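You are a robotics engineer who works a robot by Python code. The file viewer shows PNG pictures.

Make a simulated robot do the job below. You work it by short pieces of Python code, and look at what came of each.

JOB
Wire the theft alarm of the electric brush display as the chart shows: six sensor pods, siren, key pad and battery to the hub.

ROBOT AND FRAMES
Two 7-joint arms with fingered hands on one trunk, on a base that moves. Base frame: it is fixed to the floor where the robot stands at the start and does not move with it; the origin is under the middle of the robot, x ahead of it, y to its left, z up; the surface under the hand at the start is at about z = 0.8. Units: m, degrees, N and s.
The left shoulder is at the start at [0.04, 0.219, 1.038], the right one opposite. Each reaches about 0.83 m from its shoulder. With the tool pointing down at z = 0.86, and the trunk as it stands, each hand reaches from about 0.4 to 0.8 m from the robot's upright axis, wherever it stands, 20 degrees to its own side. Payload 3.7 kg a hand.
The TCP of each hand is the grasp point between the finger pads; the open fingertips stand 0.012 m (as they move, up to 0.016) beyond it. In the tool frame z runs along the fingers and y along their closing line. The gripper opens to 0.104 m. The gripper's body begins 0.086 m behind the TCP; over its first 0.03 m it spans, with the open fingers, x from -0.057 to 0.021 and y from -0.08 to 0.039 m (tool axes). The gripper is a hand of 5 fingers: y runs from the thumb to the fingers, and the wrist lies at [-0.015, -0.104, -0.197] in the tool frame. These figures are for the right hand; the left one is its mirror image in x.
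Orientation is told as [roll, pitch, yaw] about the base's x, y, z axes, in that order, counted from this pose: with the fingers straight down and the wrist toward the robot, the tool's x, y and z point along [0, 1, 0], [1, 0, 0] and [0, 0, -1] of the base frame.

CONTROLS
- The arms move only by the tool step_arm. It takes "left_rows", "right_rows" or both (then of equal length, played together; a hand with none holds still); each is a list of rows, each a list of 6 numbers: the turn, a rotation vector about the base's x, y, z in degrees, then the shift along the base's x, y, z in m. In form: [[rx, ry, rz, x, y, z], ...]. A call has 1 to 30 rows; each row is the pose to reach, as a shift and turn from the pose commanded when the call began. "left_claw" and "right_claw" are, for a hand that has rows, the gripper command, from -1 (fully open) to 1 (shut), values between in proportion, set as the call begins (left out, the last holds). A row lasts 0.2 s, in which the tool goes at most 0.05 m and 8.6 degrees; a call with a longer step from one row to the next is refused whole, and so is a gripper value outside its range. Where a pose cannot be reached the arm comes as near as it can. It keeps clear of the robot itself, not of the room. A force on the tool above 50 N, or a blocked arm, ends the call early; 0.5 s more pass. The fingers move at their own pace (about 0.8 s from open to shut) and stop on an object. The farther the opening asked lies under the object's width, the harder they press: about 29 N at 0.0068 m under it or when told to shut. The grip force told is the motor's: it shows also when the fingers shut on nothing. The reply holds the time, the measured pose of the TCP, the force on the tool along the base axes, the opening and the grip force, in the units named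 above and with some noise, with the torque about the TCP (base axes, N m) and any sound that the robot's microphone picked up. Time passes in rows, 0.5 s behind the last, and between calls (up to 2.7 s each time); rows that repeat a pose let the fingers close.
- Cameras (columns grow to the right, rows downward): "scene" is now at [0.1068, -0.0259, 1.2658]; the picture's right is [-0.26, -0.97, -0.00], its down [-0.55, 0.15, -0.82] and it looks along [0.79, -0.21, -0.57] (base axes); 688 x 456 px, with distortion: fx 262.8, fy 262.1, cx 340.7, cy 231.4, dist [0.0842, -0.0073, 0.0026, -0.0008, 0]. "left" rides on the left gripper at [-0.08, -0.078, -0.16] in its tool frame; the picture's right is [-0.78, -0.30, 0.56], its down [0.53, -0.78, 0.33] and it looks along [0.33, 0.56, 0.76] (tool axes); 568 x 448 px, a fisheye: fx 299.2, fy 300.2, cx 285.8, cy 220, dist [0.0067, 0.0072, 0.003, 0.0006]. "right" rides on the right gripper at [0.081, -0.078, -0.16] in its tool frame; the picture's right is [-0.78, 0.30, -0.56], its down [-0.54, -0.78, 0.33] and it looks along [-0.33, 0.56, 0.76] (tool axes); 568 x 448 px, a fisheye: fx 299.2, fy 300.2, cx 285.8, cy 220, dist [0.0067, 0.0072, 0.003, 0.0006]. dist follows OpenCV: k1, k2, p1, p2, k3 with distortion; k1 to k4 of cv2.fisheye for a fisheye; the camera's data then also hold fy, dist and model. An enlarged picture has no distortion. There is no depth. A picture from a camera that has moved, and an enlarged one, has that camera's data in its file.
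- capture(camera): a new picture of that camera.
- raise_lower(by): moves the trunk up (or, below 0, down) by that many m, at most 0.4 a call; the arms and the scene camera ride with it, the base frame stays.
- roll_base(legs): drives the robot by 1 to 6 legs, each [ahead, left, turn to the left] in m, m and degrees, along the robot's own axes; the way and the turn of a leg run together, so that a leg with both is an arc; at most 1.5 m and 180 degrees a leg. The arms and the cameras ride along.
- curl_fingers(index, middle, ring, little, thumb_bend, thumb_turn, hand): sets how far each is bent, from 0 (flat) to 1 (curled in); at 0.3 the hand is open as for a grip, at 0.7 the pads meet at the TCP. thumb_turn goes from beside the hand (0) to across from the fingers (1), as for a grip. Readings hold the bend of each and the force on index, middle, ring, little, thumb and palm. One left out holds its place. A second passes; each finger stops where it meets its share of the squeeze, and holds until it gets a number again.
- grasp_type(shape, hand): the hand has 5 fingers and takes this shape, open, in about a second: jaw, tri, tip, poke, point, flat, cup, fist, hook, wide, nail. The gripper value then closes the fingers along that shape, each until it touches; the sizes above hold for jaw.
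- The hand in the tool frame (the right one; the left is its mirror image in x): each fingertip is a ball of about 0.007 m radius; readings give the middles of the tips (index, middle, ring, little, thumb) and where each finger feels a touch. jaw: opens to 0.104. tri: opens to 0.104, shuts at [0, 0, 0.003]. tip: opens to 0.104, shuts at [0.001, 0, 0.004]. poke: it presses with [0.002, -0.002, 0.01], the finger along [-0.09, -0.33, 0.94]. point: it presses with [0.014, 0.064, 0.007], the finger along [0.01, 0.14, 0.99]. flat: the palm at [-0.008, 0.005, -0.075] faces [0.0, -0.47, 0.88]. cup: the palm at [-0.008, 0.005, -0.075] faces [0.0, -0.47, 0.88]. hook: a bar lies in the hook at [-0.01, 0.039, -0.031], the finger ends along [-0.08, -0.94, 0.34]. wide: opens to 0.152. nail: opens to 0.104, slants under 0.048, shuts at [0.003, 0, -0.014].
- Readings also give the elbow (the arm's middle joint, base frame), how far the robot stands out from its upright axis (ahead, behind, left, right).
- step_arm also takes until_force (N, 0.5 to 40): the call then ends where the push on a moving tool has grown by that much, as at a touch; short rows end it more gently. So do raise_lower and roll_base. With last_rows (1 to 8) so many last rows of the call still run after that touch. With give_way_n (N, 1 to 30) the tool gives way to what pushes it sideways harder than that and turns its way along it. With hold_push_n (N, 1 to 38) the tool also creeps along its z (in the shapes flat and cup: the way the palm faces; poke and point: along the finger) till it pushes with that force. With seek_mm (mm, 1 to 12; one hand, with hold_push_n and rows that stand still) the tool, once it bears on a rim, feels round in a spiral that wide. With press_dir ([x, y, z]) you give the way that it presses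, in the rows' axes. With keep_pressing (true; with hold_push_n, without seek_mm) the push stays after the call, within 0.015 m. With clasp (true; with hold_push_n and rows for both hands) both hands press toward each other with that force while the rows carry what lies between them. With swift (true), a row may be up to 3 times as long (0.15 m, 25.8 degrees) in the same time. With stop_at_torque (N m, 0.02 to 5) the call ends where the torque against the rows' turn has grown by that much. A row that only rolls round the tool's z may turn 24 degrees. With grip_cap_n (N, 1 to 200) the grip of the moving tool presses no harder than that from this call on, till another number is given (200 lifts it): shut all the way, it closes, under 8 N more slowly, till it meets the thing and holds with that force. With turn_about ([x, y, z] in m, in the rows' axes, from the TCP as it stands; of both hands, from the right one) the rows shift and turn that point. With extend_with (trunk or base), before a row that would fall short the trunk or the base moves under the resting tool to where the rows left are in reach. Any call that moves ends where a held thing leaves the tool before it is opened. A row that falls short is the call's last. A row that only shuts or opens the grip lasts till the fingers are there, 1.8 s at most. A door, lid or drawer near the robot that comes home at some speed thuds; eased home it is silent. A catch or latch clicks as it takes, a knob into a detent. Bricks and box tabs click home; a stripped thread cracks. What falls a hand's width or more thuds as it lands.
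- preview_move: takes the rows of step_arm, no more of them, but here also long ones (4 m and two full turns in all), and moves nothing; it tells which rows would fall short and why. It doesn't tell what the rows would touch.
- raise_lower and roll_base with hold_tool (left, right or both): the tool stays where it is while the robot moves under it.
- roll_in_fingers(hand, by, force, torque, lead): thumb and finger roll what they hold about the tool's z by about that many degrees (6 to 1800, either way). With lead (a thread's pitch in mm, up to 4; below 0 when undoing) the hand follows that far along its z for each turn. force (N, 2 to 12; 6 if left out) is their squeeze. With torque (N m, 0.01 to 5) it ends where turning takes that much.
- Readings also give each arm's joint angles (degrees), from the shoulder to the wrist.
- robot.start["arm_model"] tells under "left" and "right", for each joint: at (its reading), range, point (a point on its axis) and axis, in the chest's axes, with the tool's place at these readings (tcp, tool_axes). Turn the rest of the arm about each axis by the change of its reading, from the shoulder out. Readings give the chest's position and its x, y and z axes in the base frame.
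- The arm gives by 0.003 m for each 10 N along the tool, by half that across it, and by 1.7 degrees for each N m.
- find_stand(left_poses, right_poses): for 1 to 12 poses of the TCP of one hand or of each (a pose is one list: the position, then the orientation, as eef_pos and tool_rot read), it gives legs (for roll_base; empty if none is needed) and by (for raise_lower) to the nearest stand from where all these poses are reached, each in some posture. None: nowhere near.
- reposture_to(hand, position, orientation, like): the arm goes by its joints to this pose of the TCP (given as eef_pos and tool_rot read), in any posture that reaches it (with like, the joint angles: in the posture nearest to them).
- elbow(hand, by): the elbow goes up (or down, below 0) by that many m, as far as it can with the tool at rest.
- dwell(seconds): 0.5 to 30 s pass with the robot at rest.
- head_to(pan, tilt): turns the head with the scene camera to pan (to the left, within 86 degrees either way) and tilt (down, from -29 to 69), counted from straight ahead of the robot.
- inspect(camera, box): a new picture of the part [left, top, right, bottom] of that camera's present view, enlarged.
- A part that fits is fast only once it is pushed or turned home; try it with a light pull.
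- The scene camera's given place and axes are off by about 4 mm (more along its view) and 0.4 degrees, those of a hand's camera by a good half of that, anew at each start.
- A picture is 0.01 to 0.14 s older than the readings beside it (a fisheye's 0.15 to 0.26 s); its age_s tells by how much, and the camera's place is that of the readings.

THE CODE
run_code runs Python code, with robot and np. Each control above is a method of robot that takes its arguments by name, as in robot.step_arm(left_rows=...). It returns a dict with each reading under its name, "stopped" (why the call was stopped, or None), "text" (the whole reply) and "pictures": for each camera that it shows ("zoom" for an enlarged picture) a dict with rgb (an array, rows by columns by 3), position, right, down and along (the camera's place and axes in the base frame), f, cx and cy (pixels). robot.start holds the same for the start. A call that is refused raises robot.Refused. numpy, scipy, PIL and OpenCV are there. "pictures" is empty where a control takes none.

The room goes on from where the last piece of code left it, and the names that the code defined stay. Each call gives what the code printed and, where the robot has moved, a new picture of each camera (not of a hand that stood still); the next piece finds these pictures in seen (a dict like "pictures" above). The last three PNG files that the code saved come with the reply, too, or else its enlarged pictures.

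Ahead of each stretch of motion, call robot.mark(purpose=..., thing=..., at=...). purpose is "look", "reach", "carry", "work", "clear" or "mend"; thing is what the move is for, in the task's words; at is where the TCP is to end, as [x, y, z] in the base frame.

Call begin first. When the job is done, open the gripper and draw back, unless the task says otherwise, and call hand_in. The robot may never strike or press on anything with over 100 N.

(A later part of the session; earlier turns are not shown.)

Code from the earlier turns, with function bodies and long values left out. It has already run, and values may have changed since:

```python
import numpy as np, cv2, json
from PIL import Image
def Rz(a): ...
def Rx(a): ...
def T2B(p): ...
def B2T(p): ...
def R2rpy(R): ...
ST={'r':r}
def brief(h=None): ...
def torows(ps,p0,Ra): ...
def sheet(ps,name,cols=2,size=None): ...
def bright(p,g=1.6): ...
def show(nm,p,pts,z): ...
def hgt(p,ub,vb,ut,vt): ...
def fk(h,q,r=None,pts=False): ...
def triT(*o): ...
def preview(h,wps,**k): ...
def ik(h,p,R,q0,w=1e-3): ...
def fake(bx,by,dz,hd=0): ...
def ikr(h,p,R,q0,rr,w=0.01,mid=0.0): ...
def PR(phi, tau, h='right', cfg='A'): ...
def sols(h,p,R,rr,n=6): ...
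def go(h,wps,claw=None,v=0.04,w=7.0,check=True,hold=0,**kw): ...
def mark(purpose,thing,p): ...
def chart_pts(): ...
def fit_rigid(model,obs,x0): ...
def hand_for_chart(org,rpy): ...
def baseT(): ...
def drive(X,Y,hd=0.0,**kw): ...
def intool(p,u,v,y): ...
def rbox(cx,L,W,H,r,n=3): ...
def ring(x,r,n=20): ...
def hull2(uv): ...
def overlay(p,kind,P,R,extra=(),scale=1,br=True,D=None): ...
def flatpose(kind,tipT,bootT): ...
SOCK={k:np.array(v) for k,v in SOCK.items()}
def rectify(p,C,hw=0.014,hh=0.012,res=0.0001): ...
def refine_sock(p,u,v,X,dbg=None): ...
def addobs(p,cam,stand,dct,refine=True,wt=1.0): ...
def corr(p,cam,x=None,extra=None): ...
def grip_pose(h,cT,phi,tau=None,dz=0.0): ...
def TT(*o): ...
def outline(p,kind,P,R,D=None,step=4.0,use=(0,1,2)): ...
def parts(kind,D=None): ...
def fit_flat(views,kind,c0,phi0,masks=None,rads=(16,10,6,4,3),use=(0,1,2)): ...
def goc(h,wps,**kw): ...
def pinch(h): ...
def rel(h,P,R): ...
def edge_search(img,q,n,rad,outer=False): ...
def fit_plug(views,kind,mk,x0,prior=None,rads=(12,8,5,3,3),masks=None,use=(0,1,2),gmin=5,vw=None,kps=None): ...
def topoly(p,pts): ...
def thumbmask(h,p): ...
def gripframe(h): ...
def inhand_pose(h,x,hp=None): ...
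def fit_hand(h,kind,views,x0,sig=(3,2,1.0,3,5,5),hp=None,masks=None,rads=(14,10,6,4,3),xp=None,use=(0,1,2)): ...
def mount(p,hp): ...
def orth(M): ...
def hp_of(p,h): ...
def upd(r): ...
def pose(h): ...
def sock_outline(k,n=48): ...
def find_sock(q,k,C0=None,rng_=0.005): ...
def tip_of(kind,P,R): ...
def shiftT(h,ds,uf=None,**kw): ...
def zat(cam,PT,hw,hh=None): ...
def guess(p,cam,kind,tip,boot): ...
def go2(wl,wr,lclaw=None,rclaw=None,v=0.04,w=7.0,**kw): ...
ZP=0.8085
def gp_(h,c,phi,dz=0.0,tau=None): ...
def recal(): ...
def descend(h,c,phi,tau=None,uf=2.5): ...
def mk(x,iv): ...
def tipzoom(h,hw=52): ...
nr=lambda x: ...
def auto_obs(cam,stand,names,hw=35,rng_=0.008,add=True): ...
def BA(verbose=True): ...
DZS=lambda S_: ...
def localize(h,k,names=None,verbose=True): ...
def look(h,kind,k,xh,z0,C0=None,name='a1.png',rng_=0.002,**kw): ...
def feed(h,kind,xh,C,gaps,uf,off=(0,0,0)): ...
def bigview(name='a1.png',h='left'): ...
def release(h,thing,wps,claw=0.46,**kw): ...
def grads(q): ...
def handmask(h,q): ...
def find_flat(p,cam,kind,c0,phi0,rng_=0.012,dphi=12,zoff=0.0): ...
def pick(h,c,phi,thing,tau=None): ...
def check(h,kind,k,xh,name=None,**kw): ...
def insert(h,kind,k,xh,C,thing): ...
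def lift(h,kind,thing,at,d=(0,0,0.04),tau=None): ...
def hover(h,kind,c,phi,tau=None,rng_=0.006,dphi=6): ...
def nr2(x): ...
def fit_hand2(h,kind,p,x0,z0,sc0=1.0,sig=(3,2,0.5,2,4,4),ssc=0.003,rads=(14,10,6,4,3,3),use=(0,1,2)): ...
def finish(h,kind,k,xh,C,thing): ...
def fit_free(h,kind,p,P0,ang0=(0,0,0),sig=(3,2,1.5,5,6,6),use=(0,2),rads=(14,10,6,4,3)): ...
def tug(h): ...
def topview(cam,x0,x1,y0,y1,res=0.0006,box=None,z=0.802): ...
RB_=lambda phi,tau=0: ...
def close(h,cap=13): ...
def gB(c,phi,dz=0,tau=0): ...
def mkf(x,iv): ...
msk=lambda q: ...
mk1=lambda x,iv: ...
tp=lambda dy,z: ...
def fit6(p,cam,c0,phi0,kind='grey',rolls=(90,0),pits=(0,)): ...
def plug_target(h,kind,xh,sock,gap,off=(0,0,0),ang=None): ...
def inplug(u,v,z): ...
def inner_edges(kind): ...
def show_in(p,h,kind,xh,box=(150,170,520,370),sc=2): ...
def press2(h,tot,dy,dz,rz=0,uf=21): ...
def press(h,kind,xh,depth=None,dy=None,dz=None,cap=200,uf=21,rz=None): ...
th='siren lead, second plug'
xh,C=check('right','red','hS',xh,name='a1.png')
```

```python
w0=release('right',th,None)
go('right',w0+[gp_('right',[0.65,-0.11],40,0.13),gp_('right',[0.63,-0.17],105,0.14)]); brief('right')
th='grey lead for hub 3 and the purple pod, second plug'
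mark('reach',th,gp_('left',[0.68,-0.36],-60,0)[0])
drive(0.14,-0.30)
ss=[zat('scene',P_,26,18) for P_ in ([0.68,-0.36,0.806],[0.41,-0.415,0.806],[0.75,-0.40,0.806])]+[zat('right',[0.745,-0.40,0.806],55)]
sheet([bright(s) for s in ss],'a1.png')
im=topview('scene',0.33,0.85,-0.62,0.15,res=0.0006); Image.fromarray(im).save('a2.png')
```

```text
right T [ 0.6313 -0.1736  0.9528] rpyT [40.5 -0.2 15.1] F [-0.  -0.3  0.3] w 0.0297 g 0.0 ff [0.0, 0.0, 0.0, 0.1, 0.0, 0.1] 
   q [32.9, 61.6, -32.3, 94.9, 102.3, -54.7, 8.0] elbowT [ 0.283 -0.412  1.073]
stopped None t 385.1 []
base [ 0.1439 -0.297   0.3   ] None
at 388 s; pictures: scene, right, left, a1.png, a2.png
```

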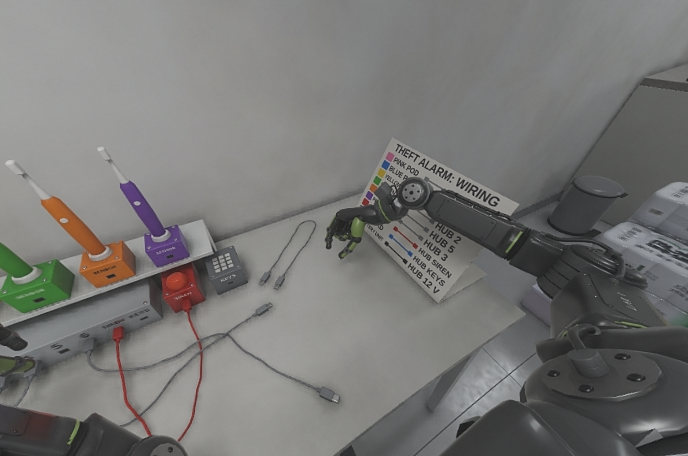

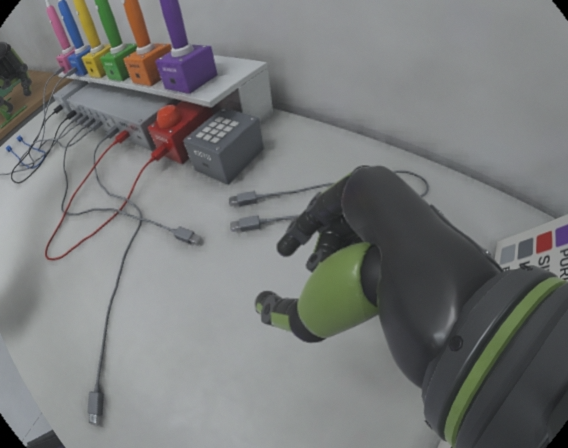

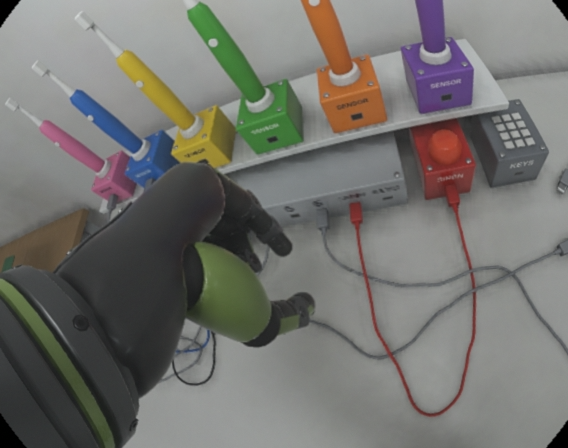

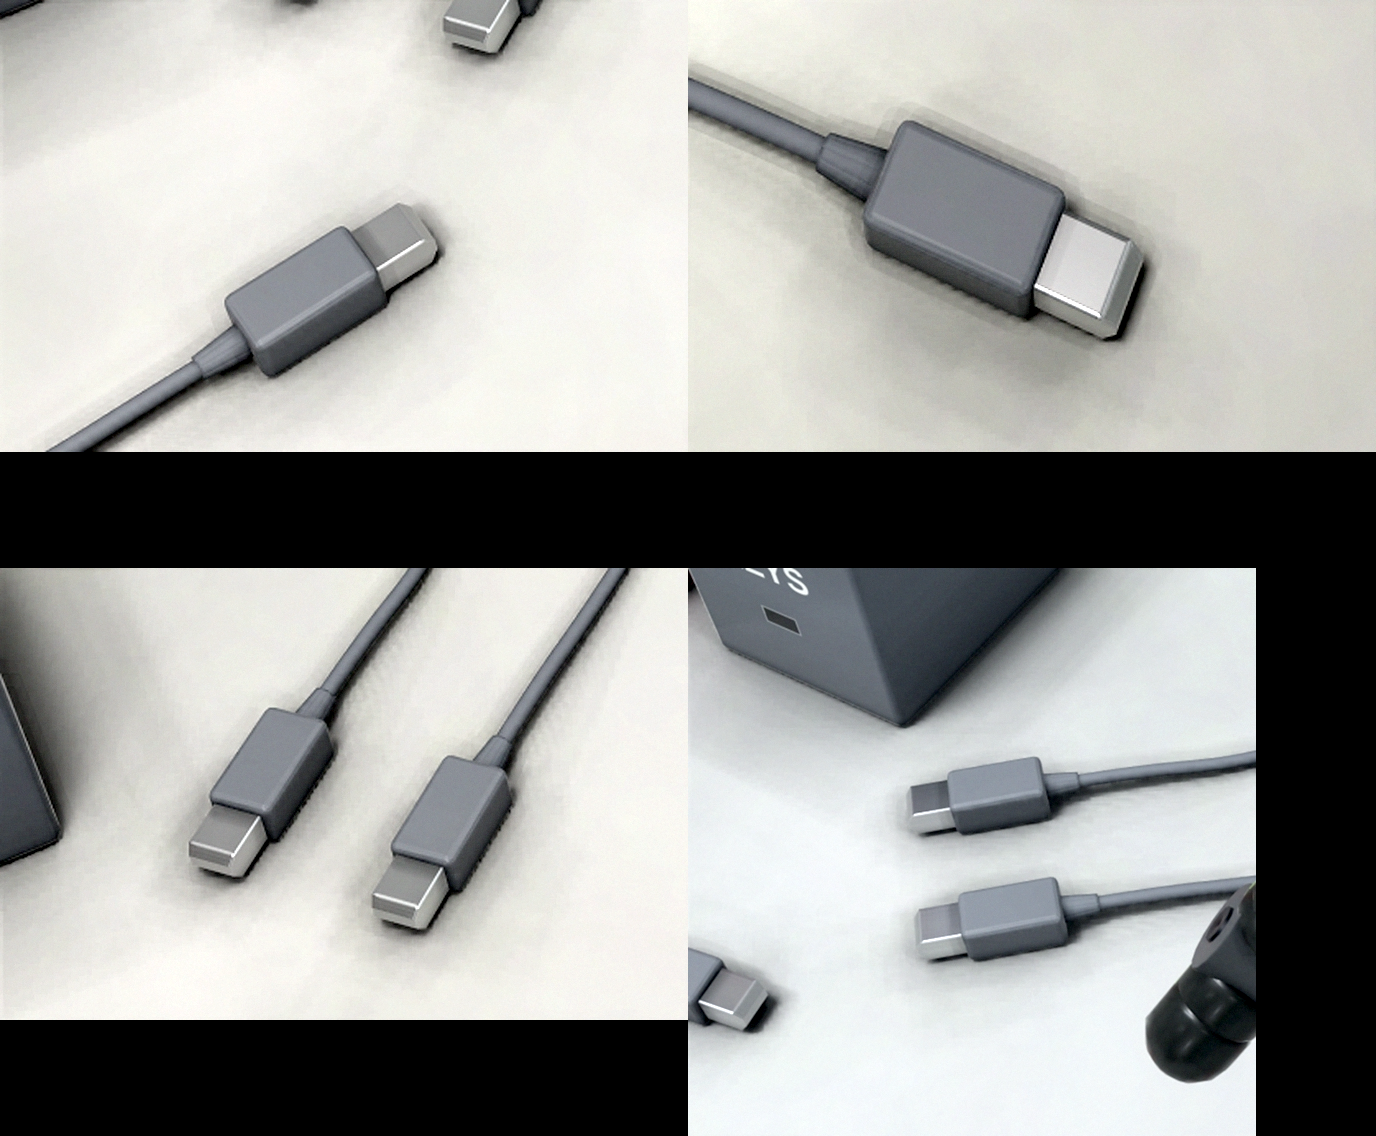

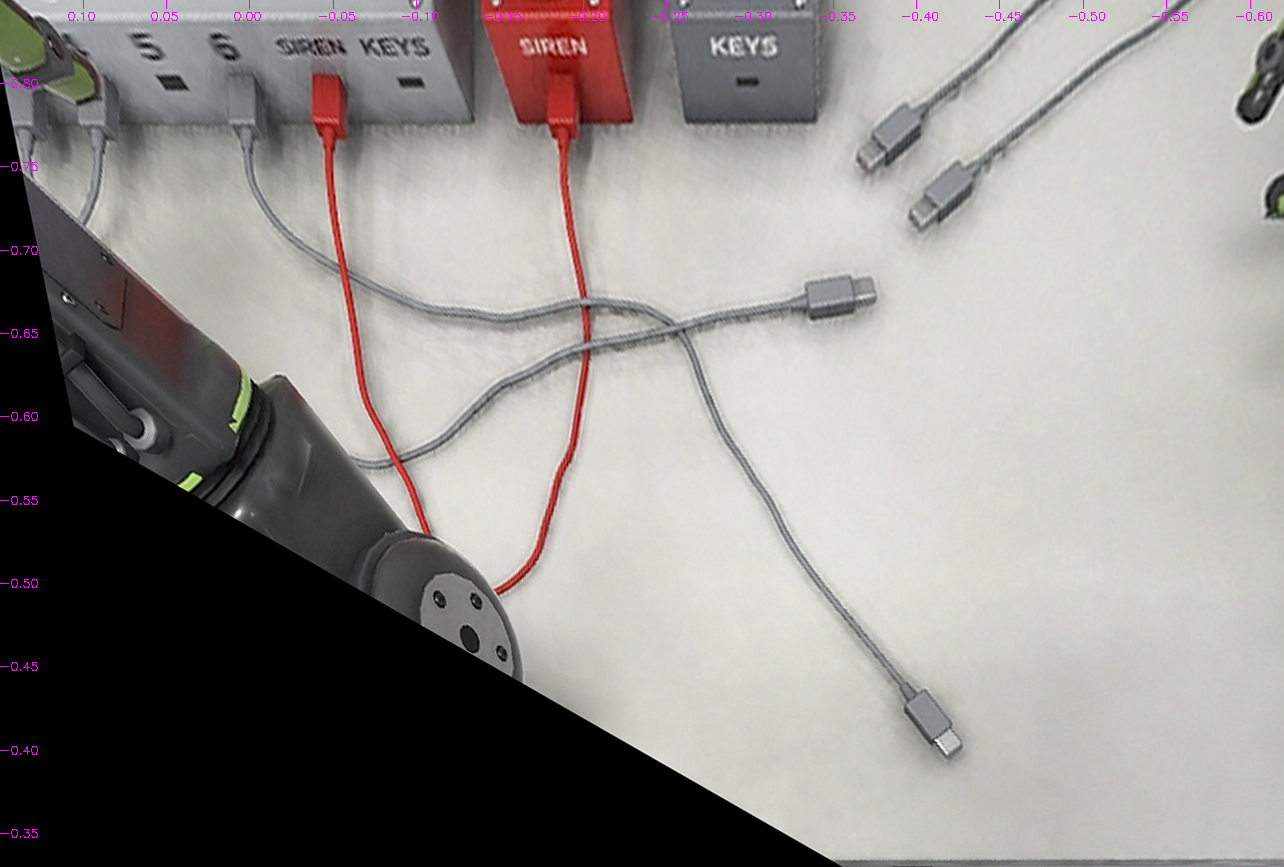

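```python
PL={}
for nm,s,tip,boot in (('RM',ss[0],(422,230),(197,366)),('RF',ss[1],(1130-688,295),(823-688,152)),('RB1',ss[2],(397,915-568),(500,745-568)),('RB2',ss[2],(213,862-568),(325,697-568))):
    c,phi=guess(s,'scene','grey',tip,boot); PL[nm]=find_flat(s,'scene','grey',c,phi,rng_=0.003,dphi=6)
c,phi=PL['RM']; S_=SOCK['purple']; x0=np.array([0,0,0.8,0,0,0])
wl=[gp_('left',[0.65,-0.2],-78,0.14,25),gp_('left',c,phi,0.06),gp_('left',c,phi,0.022)]
preview('left',wl+[gp_('left',c,phi,0),gp_('left',[0.68,-0.28],-45,0.1),plug_target('left','grey',x0,S_,0.05),plug_target('left','grey',x0,S_,-0.02)])
rr=ST['r']; q0=rr['left_joint angles']
for ps in wl+[gp_('left',[0.68,-0.28],-45,0.1),plug_target('left','grey',x0,S_,0.05),plug_target('left','grey',x0,S_,-0.02)]:
    q0,e,mg=ikr('left',*ps,q0,rr,mid=0.5); print(q0.round(),round(e,1),round(mg))
```

```text
flat [ 0.6674 -0.3481  0.806 ] -80.6 score 0.47
flat [ 0.4205 -0.4042  0.806 ] -142.2 score 0.42
flat [ 0.7306 -0.4182  0.806 ] 132.3 score 0.5
flat [ 0.7648 -0.3871  0.806 ] 132.7 score 0.55
left hand would fall short: row 1, 2, 3, 4, 5, 6, 7 (row 1: the arm would meet the robot's body; short by 0.146 m and 15.0 degrees; another posture of the arm reaches the last pose; with extend_with the robot looks for a place from which the rows are in reach)
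[ 22. -15.   0. 116.  -2. -96.  19.] 0.0 7
[ 15. -12. -17.  98.   5. -64.  39.] 0.0 10
[ 15.  -4. -24.  93.   8. -57.  47.] 0.0 18
[ 16.  -8. -28. 106. -26. -78.  82.] 0.0 14
[  37.  -15.  -27.   78.  -47. -100.  118.] 0.0 7
[ 51. -15. -27.  54. -39. -92. 127.] 0.0 7
at 388 s; pictures: scene
```

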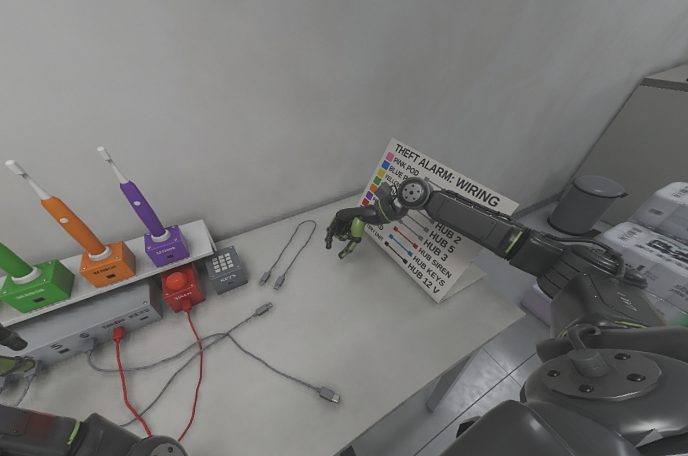

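```python
tg=gp_('left',c,phi,0.07); q0=np.array(rr['left_joint angles']); print(q0)
for seed in ([20,25,-55,100,30,-50,45],[25,15,-45,105,20,-60,45]):
    q1,e,mg=ikr('left',*tg,seed,rr,w=0.05,mid=0.3); print(q1.round(),round(e,1),round(mg))
    for a in np.linspace(0,1,6):
        p_,R_,pts=fk('left',q0+(q1-q0)*a,rr,pts=True); print('  ',B2T(p_).round(3),'elbow',B2T(pts[3]).round(3),'cam',B2T(p_+R_@[-0.08,-0.078,-0.16]).round(3))
    q=q1
    for ps in [gp_('left',c,phi,0),gp_('left',[0.68,-0.28],-45,0.1),plug_target('left','grey',x0,S_,0.05),plug_target('left','grey',x0,S_,-0.02)]:
        q,e,mg=ikr('left',*ps,q,rr); print('    ',q.round(),round(e,1),round(mg))
```

```text
[  39.1  -15.8   19.5  122.7  -21.2 -115.3   -7.8]
[ 27.  10. -41.  99.  14. -62.  70.] 0.1 32
   [ 0.624 -0.045  1.023] elbow [ 0.392 -0.155  0.974] cam [ 0.568 -0.119  1.195]
   [ 0.677 -0.082  1.04 ] elbow [ 0.386 -0.132  0.962] cam [ 0.594 -0.16   1.198]
   [ 0.713 -0.144  1.037] elbow [ 0.378 -0.108  0.952] cam [ 0.608 -0.208  1.188]
   [ 0.724 -0.218  1.008] elbow [ 0.367 -0.084  0.942] cam [ 0.609 -0.256  1.161]
   [ 0.709 -0.29   0.954] elbow [ 0.355 -0.059  0.934] cam [ 0.6   -0.295  1.116]
   [ 0.667 -0.346  0.882] elbow [ 0.341 -0.035  0.928] cam [ 0.583 -0.317  1.056]
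     [ 23.  10. -42.  90.  11. -49.  69.] 0.0 32
     [ 20.  -1. -35. 106. -21. -82.  91.] 0.0 21
     [  38.  -13.  -30.   78.  -44. -102.  120.] 0.0 9
     [ 51. -15. -26.  54. -40. -92. 126.] 0.0 7
[ 24.   5. -35.  99.  12. -63.  63.] 0.0 27
   [ 0.624 -0.045  1.023] elbow [ 0.392 -0.155  0.974] cam [ 0.568 -0.119  1.195]
   [ 0.673 -0.081  1.031] elbow [ 0.383 -0.136  0.961] cam [ 0.593 -0.158  1.192]
   [ 0.707 -0.14   1.023] elbow [ 0.371 -0.117  0.948] cam [ 0.608 -0.204  1.178]
   [ 0.719 -0.212  0.994] elbow [ 0.358 -0.097  0.936] cam [ 0.61  -0.25   1.151]
   [ 0.706 -0.284  0.945] elbow [ 0.343 -0.077  0.926] cam [ 0.601 -0.289  1.11 ]
   [ 0.667 -0.346  0.882] elbow [ 0.326 -0.057  0.918] cam [ 0.583 -0.317  1.056]
     [ 20.   6. -36.  90.  10. -50.  62.] 0.0 28
     [ 17.  -6. -30. 106. -25. -80.  85.] 0.0 16
     [ 36. -16. -25.  78. -49. -99. 117.] 0.0 6
     [ 50. -18. -21.  54. -45. -90. 124.] 0.0 4
at 388 s; pictures: none, as the robot has not moved
```

```python
upd(robot.reposture_to(hand='left',position=[float(t) for t in tg[0]],orientation=[float(t) for t in R2rpy(tg[1])],like=[27,10,-41,99,14,-62,70])); brief('left')
go('left',[gp_('left',c,phi,0.022)],hold=1); brief('left')
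c,phi=hover('left','grey',c,phi); Image.fromarray(find_flat.im).save('a1.png')
```

```text
left T [ 0.6663 -0.3465  0.8806] rpyT [-40.    0.    9.6] F [-0.4 -0.1  0.3] w 0.0306 g 0.1 ff [0.0, 0.1, 0.1, 0.1, 0.0, 0.1] 
   q [27.1, 10.1, -40.5, 99.4, 13.8, -61.7, 69.5] elbowT [ 0.342 -0.035  0.93 ]
stopped None t 390.5 []
left T [ 0.6663 -0.3445  0.8352] rpyT [-40.   -0.1   9.5] F [-0.1 -0.4 -0.2] w 0.0306 g 0.1 ff [0.0, 0.0, 0.0, 0.0, 0.1, 0.1] 
   q [26.2, 12.3, -44.8, 93.9, 12.6, -53.1, 72.6] elbowT [ 0.333 -0.022  0.927]
stopped None t 391.5 []
flat [ 0.6658 -0.3476  0.806 ] -80.6 score 0.28
at 392 s; pictures: scene, left, a1.png
```

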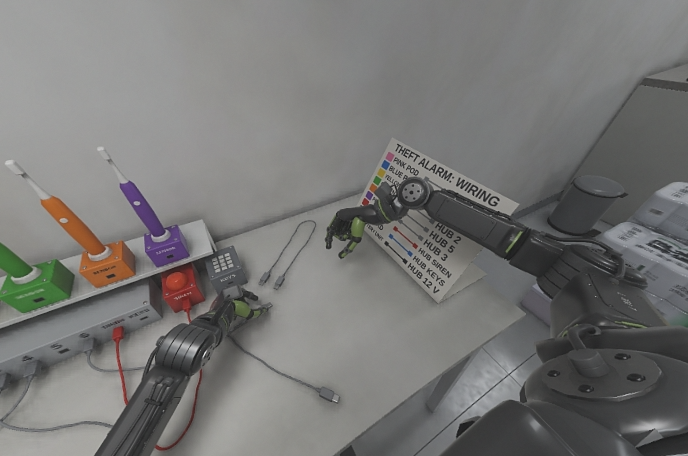

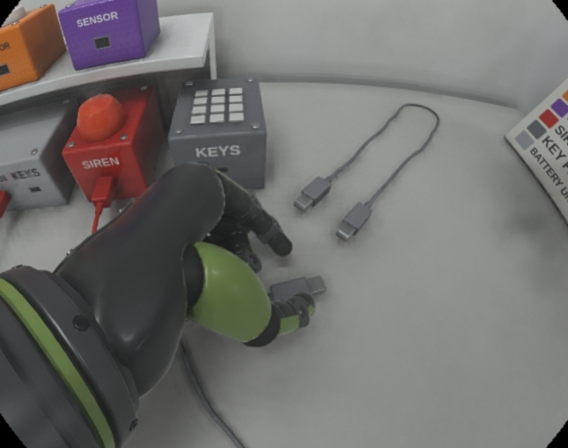

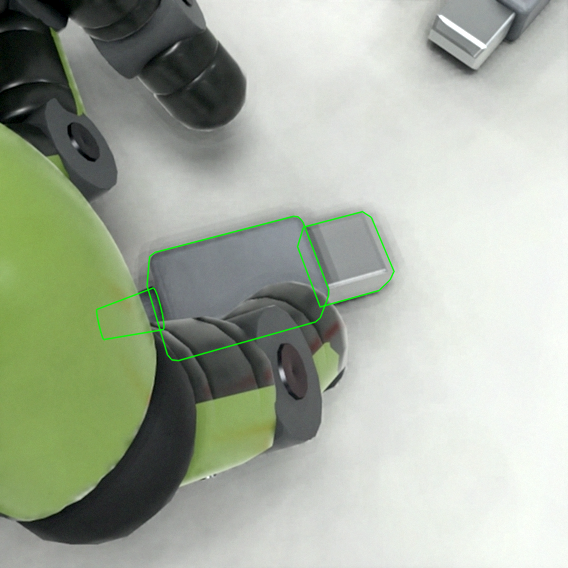

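```python
if pick('left',c-Rz(phi)@[0.001,0,0],phi,th):
    xh=lift('left','grey',th,T2B([0.81,S_[1],0.942]),d=(0.0,0.015,0.05)); Image.fromarray(lift.im).save('a1.png')
    xh[3]*=0.3
    wps=[gp_('left',[0.68,-0.27],-45,0.11),plug_target('left','grey',xh,S_,0.07,off=(0,0,0.005),ang=(0,0,-10)),plug_target('left','grey',xh,S_,0.03),plug_target('left','grey',xh,S_,0.008)]
    preview('left',wps+[plug_target('left','grey',xh,S_,-0.02)])
```

```text
left T [ 0.6656 -0.3438  0.8108] rpyT [-39.9   0.    9.6] F [ 0.1  0.3 -0.4] w 0.0263 g 11.1 ff [4.6, 0.0, 0.0, 0.1, 4.6, 0.0] 
   q [24.8, 11.8, -45.0, 90.5, 11.5, -49.2, 72.1] elbowT [ 0.327 -0.025  0.921]
stopped stopped in row 6 (left hand): the force on the tool changed by as much as was asked; the commanded pose now lies on the row's line, as far along as the tool got t 393.6 []
pinch [ 0.6661 -0.3464  0.8077] [[-0.0025, 0.0082, 0.0022], None, None, None, [-0.0008, -0.0083, 0.0015]]
closed w 0.0188 g 6.3 [2.9, 0.0, 0.0, 0.1, 3.2, 0.0] [[-0.0007, 0.0081, 0.0033], None, None, None, [0.0003, -0.0077, 0.0021]]
left T [ 0.6674 -0.3289  0.8609] rpyT [-39.9  -0.    9.5] F [-0.1  0.3  0.3] w 0.0172 g 5.8 ff [3.9, 0.1, 0.1, 0.1, 3.9, 0.0] 
   q [27.1, 14.3, -42.7, 98.5, 15.6, -57.5, 71.3] elbowT [ 0.336 -0.01   0.93 ]
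stopped None t 395.7 []
in hand [ 0.1   0.07  0.68  2.03  1.02 -0.23] sc -0.55 tip [26.94 -0.03  0.2 ] res 0.18 [124] 
every row is in reach
at 396 s; pictures: scene, left, a1.png
```

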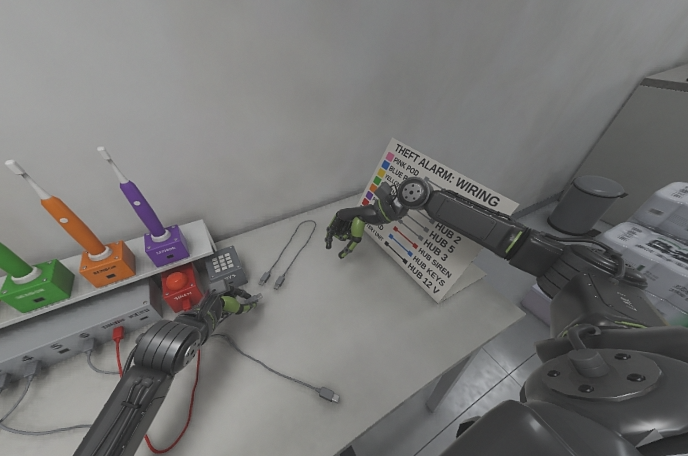

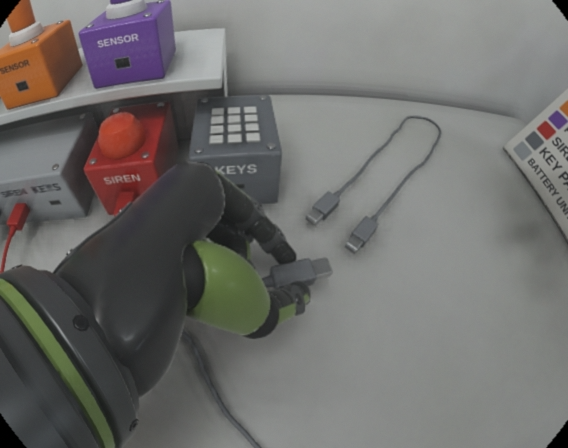

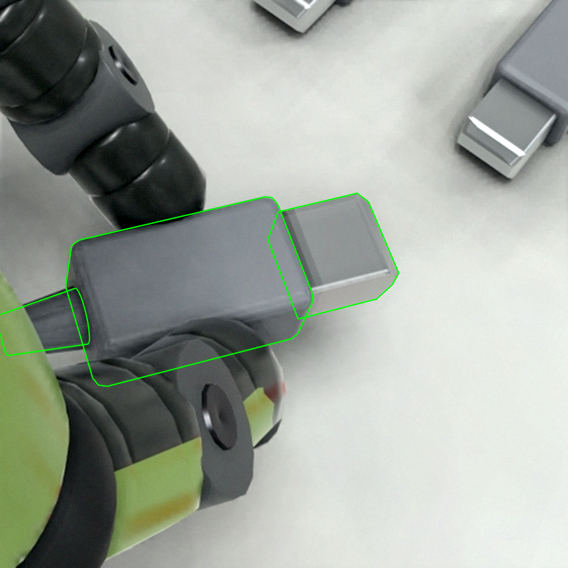

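```python
go('left',wps,hold=2,claw=1.0,grip_cap_n=18); brief('left')
xh0=xh.copy(); xh,C=check('left','grey','purple',xh,name=None)
sheet(look.ims+[show_in(look.p,'left','grey',xh,box=(50,170,420,390),sc=1.5)],'a1.png')
```

```text
left T [ 0.7894 -0.2066  0.9435] rpyT [-41.1   0.5  89.8] F [ 0.1 -0.1 -0.6] w 0.0159 g 7.7 ff [6.8, 0.0, 0.0, 0.0, 6.8, 0.1] 
   q [51.8, -3.7, -45.8, 67.3, -20.5, -103.4, 134.4] elbowT [ 0.439 -0.112  1.015]
stopped None t 399.2 []
loc ['orange', 'purple'] ex [ 0.03  0.94  0.92  0.02 -0.01  0.09] sd [0.51 0.4  0.67] maxres 0.3 C [ 0.8279 -0.2063  0.9378]
in hand [ 0.83  0.56  0.63  0.39 -0.96 -5.27] sc -0.31 tip [27.56 -1.91  1.08] res 0.15 [133] 
socket [ 0.8278 -0.2062  0.9378] score 0.95 | tip-socket mm [-8.25 -2.46  4.32] ang [-0.  -2.1 -5.4]
at 399 s; pictures: scene, left, a1.png
```

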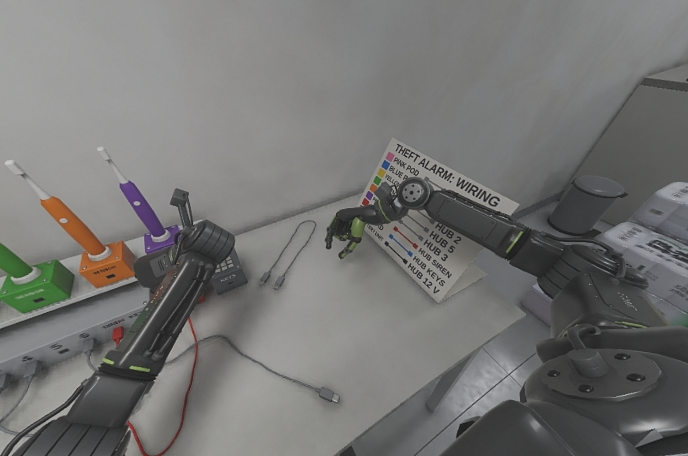

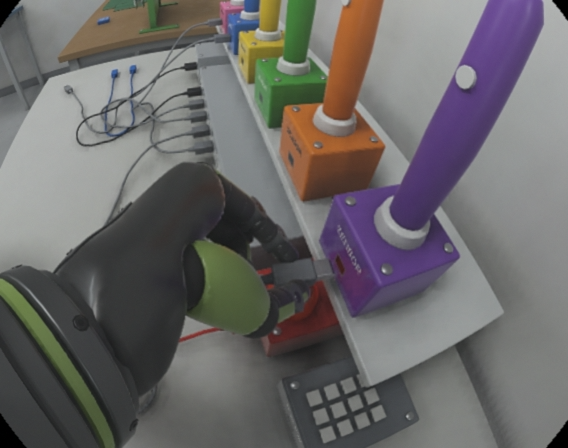

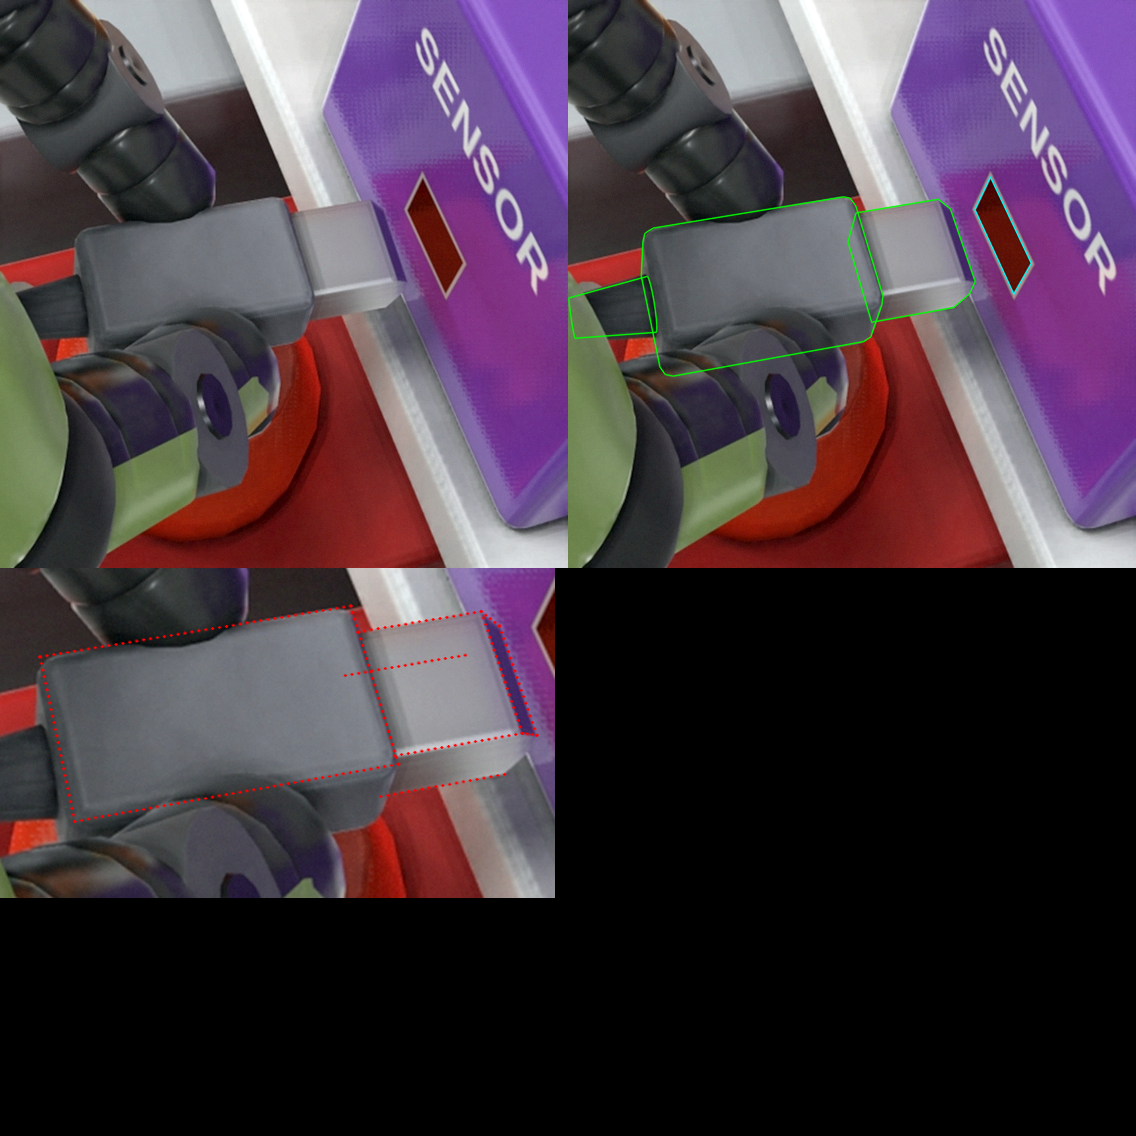

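```python
mark('work',th,plug_target('left','grey',xh,C,-0.013)[0])
feed('left','grey',xh,C,[0.006,0.003,0.003,0.003],5,off=(0,0,0.0004))
xh,C=check('left','grey','purple',xh,name='a1.png')
```

```text
left T [ 0.7944 -0.2061  0.9397] rpyT [-39.    0.1  95.6] F [-1.2  1.1 -0.4] w 0.0167 g 8.3 ff [6.8, 0.0, 0.0, 0.0, 6.8, 0.0] 
   q [57.4, -6.1, -49.4, 57.3, -15.0, -105.5, 140.6] elbowT [ 0.453 -0.125  1.044]
stopped None t 400.1 []
heard None
loc ['orange', 'purple'] ex [ 1.14 -1.21  1.33  0.01 -0.06 -0.  ] sd [0.51 0.35 0.71] maxres 0.1 C [ 0.8261 -0.2043  0.9373]
in hand [ 0.49  0.36  0.85  4.68 -1.83 -3.91] sc 1.25 tip [27.27 -1.47  1.7 ] res 0.24 [124] 
socket [ 0.826  -0.2042  0.9373] score 0.88 | tip-socket mm [-2.63 -0.43  0.42] ang [ 4.5 -0.8  1.7]
at 401 s; pictures: scene, left, a1.png
```

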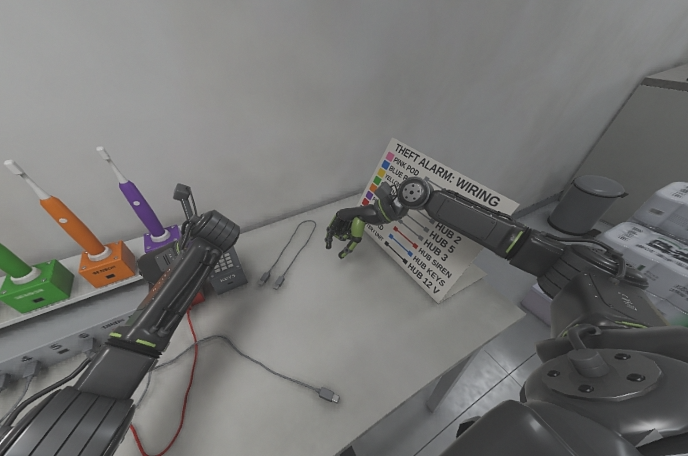

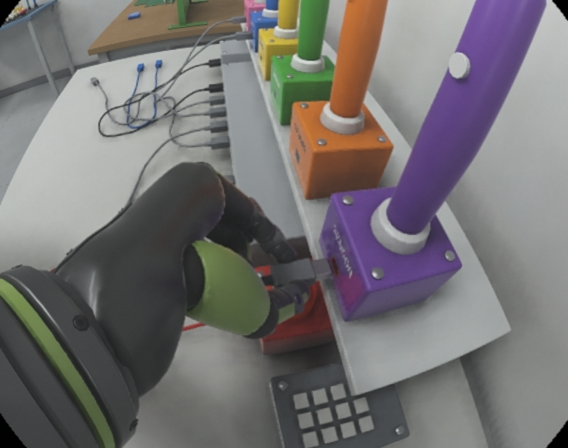

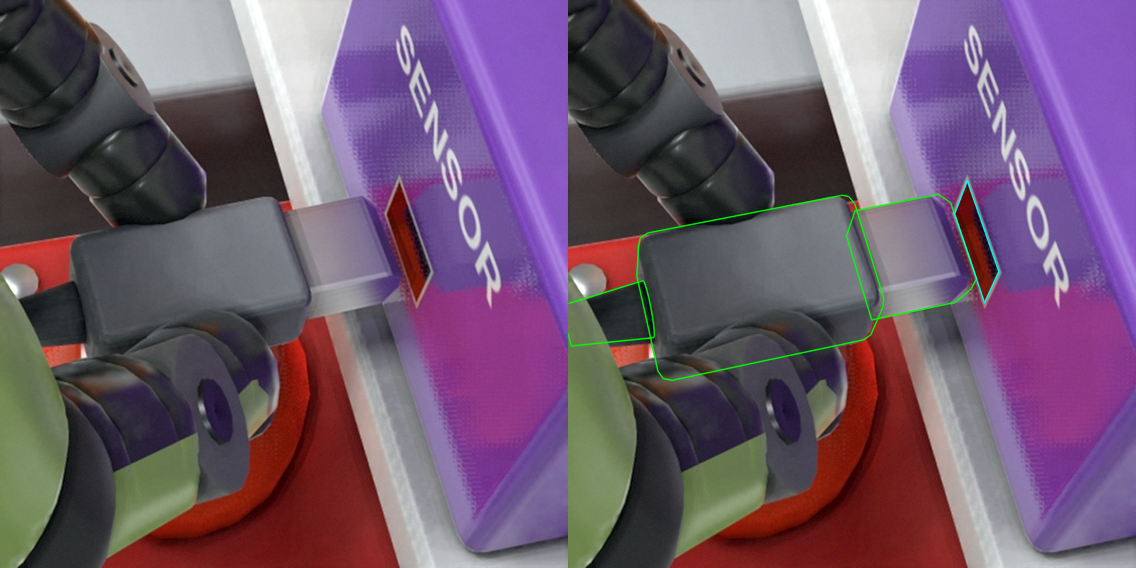

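```python
ok=finish('left','grey','purple',np.array([0.1,0.3,0.7,1,-1,-3.3]),C,th); sheet(finish.ims,'a1.png')
```

```text
left T [ 0.8013 -0.2033  0.9401] rpyT [-39.1   1.2  93.3] F [-4.  -0.9  0.9] w 0.0158 g 18.7 ff [10.3, 0.0, 0.1, 0.0, 11.3, 0.0] 
   q [61.5, -1.8, -58.6, 58.1, -2.9, -103.7, 144.8] elbowT [ 0.462 -0.102  1.055]
stopped None t 402.4 []
heard None
loc ['orange'] ex [ 0.71 -0.88 -0.42 -0.04 -0.01 -0.03] sd [0.83 1.12 1.14] maxres 0.1 C [ 0.8266 -0.2043  0.9392]
in hand [-0.25  0.    0.61 -0.09 -5.32 -4.73] sc -0.8 tip [26.4 -2.2  3.1] res 0.29 [59] 
socket [ 0.8267 -0.2041  0.9392] score 0.47 | tip-socket mm [3.65 0.2  0.58] ang [-1.3 -4.5 -1.3]
press 0.0162 -0.0007 0.0011 2.4
left T [ 0.8131 -0.2061  0.9421] rpyT [-38.9   1.3  95.7] F [-15.4  -0.7   3. ] w 0.0128 g 29.1 ff [26.9, 0.0, 0.0, 0.1, 28.0, 0.0] 
   q [70.1, -3.0, -72.2, 48.5, 13.1, -100.4, 152.7] elbowT [ 0.479 -0.11   1.098]
stopped None t 404.4 ['heard: snap']
left T [ 0.8112 -0.2056  0.9419] rpyT [-39.2   1.3  95.4] F [ 4.1 -2.3 -0.7] w 0.0124 g 28.8 ff [25.6, 0.1, 0.0, 0.1, 27.6, 0.1] 
   q [70.3, -1.0, -74.8, 52.8, 15.4, -101.8, 154.9] elbowT [ 0.481 -0.101  1.098]
stopped None t 405.4 []
pull [ 2.5362 -2.2683  0.92  ]
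OK True
at 405 s; pictures: scene, left, a1.png
```

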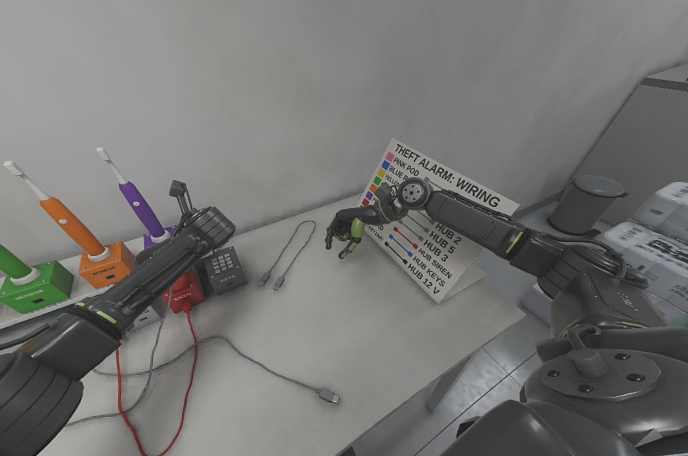

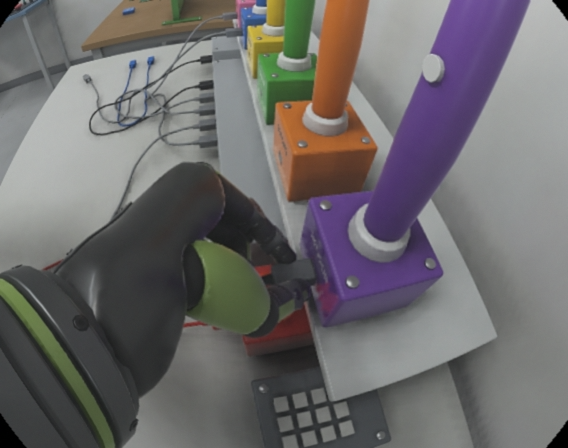

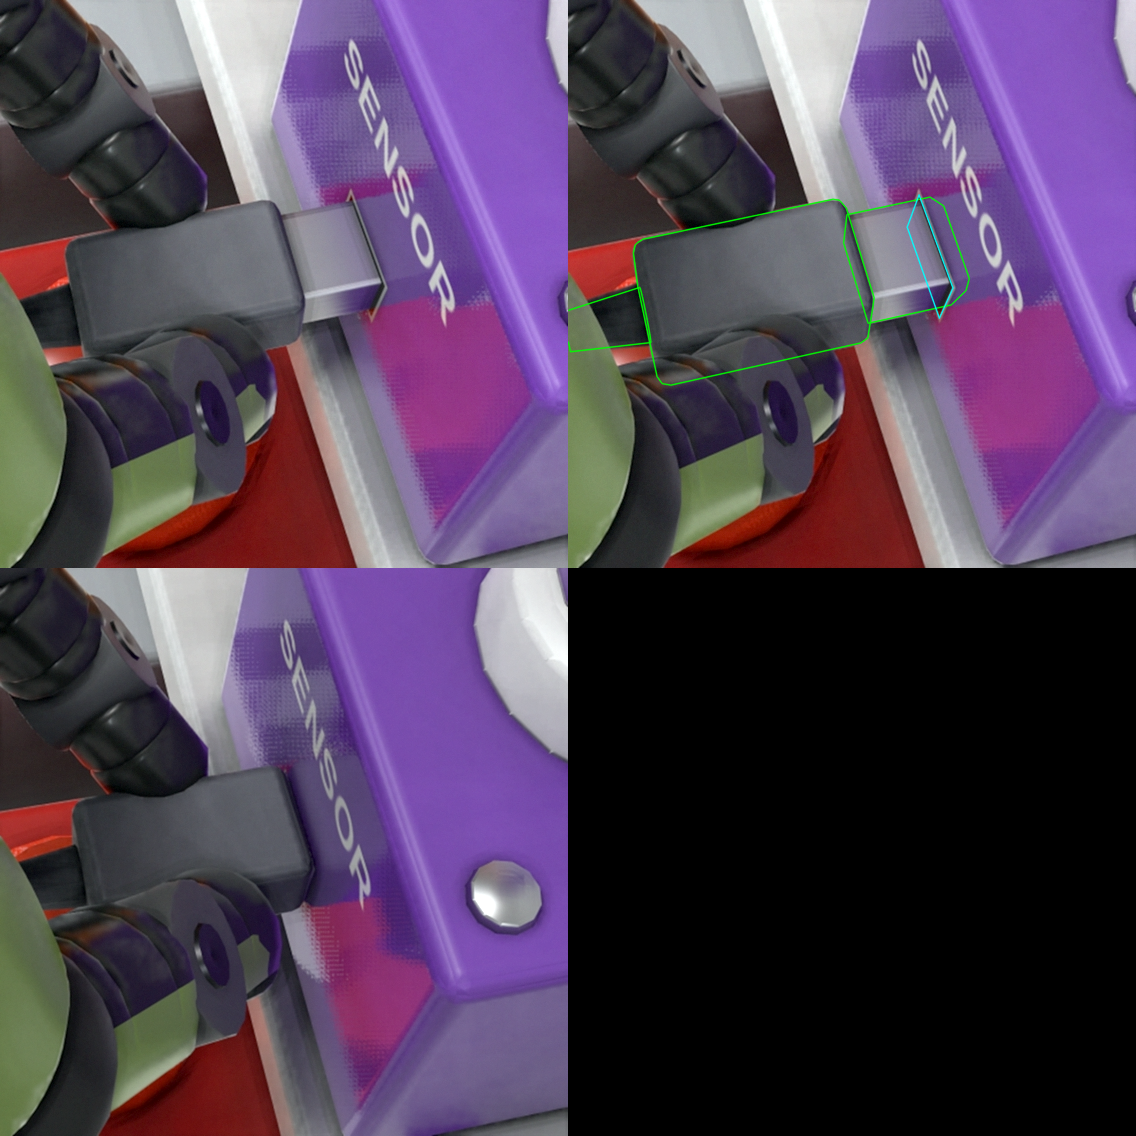

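```python
w0=release('left',th,None)
th='grey lead for hub 6 and the yellow pod, second plug'
c,phi=PL['RF']
mark('reach',th,gp_('left',c,phi,0)[0])
go('left',w0+[gp_('left',[0.68,-0.24],-30,0.19),gp_('left',[0.52,-0.34],-100,0.12),gp_('left',c,phi,0.05),gp_('left',c,phi,0.022)],w=7.8,hold=1); brief('left')
c,phi=hover('left','grey',c,phi); Image.fromarray(find_flat.im).save('a1.png')
```

```text
left T [ 0.4199 -0.4018  0.8327] rpyT [-39.9   0.3 -52.1] F [0.2 1.4 0.4] w 0.0316 g 0.0 ff [0.1, 0.0, 0.0, 0.0, 0.0, 0.0] 
   q [76.9, 20.4, -120.8, 107.2, 46.2, -9.8, 75.4] elbowT [0.474 0.019 1.123]
stopped None t 412.3 []
flat [ 0.4189 -0.4054  0.806 ] -141.2 score 0.35
at 412 s; pictures: scene, left, a1.png
```

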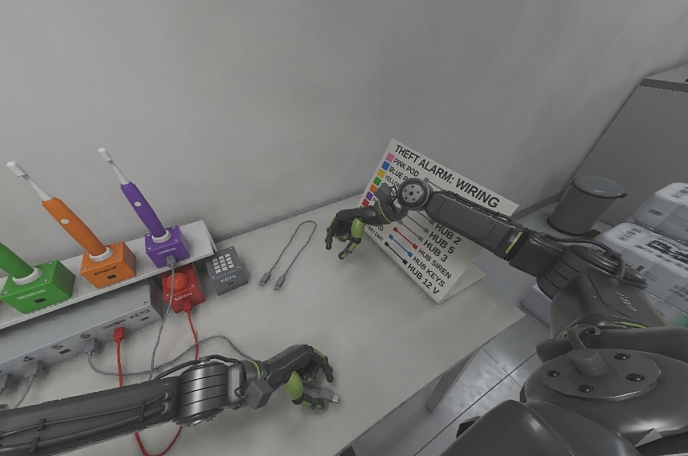

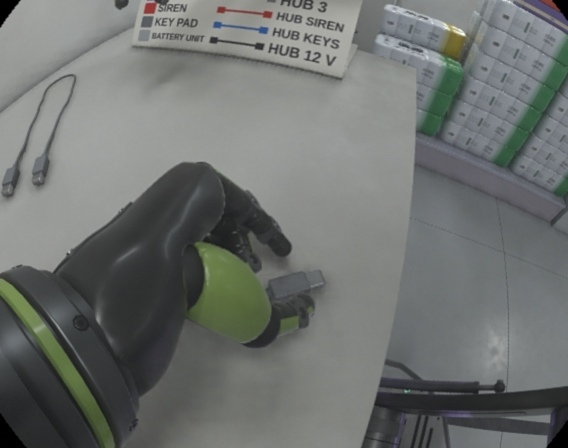

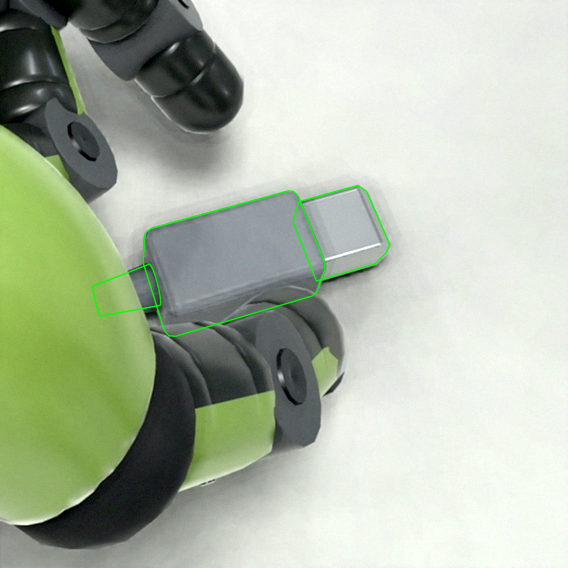

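```python
def descend(h,c,phi,tau=None,uf=2.5):
    p0,Ra=pose(h); z0=pinch(h)[2]-ZP
    zs_=[z_ for z_ in (0.09,0.065,0.042,0.025,0.012,0.006,0.003,0.001,-0.0005,-0.002) if z_<z0-0.004]+[-0.0012]
    rows=torows([gp_(h,c,phi,z_,tau) for z_ in zs_],p0,Ra)
    r=upd(robot.step_arm(**{h+'_rows':rows},until_force=uf,last_rows=1)); brief(h); print('pinch',pinch(h),r.get(h+'_touch')); return r
S_=SOCK['yellow']
if pick('left',c-Rz(phi)@[0.001,0,0],phi,th):
    xh=lift('left','grey',th,T2B([0.81,S_[1],0.942]),d=(0.03,0.04,0.06)); Image.fromarray(lift.im).save('a1.png')
rr=fake(0.14,-0.16,0.16); q=ST['r']['left_joint angles']
for ps in [gp_('left',[0.50,-0.10],-100,0.10),gp_('left',[0.6,0.07],-40,0.14),plug_target('left','grey',xh,S_,0.05),plug_target('left','grey',xh,S_,-0.02)]:
    q,e,mg=ikr('left',*ps,q,rr,mid=0.3); print(q.round(),round(e,1),round(mg))
for nm in('RB1',):
    print([(q.round(),round(m)) for q,m in sols('right',*gp_('right',*PL[nm],0),rr)])
```

```text
left T [ 0.4219 -0.4042  0.8119] rpyT [-40.3  -0.3 -51.2] F [1.  0.6 1. ] w 0.0278 g 0.1 ff [0.0, 0.0, 0.1, 0.1, 0.2, 0.0] 
   q [72.9, 20.4, -120.0, 104.1, 44.3, -9.0, 74.2] elbowT [0.47  0.019 1.104]
stopped stopped in row 7 (left hand): the held thing left the tool; the commanded pose is now the measured one t 415.5 []
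pinch [ 0.4199 -0.4058  0.8089] None
closed w 0.0111 g 12.5 [12.0, 0.0, 0.1, 0.0, 12.0, 0.1] [[-0.0009, 0.0075, 0.0041], None, None, None, [0.0, -0.0079, 0.003]]
left T [ 0.4506 -0.3626  0.8733] rpyT [-40.1  -0.3 -51.2] F [-0.8  0.2  0. ] w 0.011 g 13.0 ff [12.1, 0.0, 0.0, 0.0, 12.0, 0.1] 
   q [91.7, 23.4, -130.6, 110.6, 53.1, 0.4, 76.4] elbowT [0.481 0.034 1.197]
stopped None t 419.0 []
in hand [-1.11 -0.33  0.72 -0.88 -0.23 -1.11] sc -1.05 tip [25.74 -0.85  0.82] res 0.13 [126] 
[  73.   60. -106.  133.   20.  -33.  109.] 0.0 10
[ 71.  67. -94. 136.  15. -77. 146.] 0.0 7
[ 71.  38. -85.  92.  24. -99. 158.] 0.0 13
[ 73.  29. -83.  71.  24. -89. 150.] 0.0 21
[]
at 419 s; pictures: scene, left, a1.png
```

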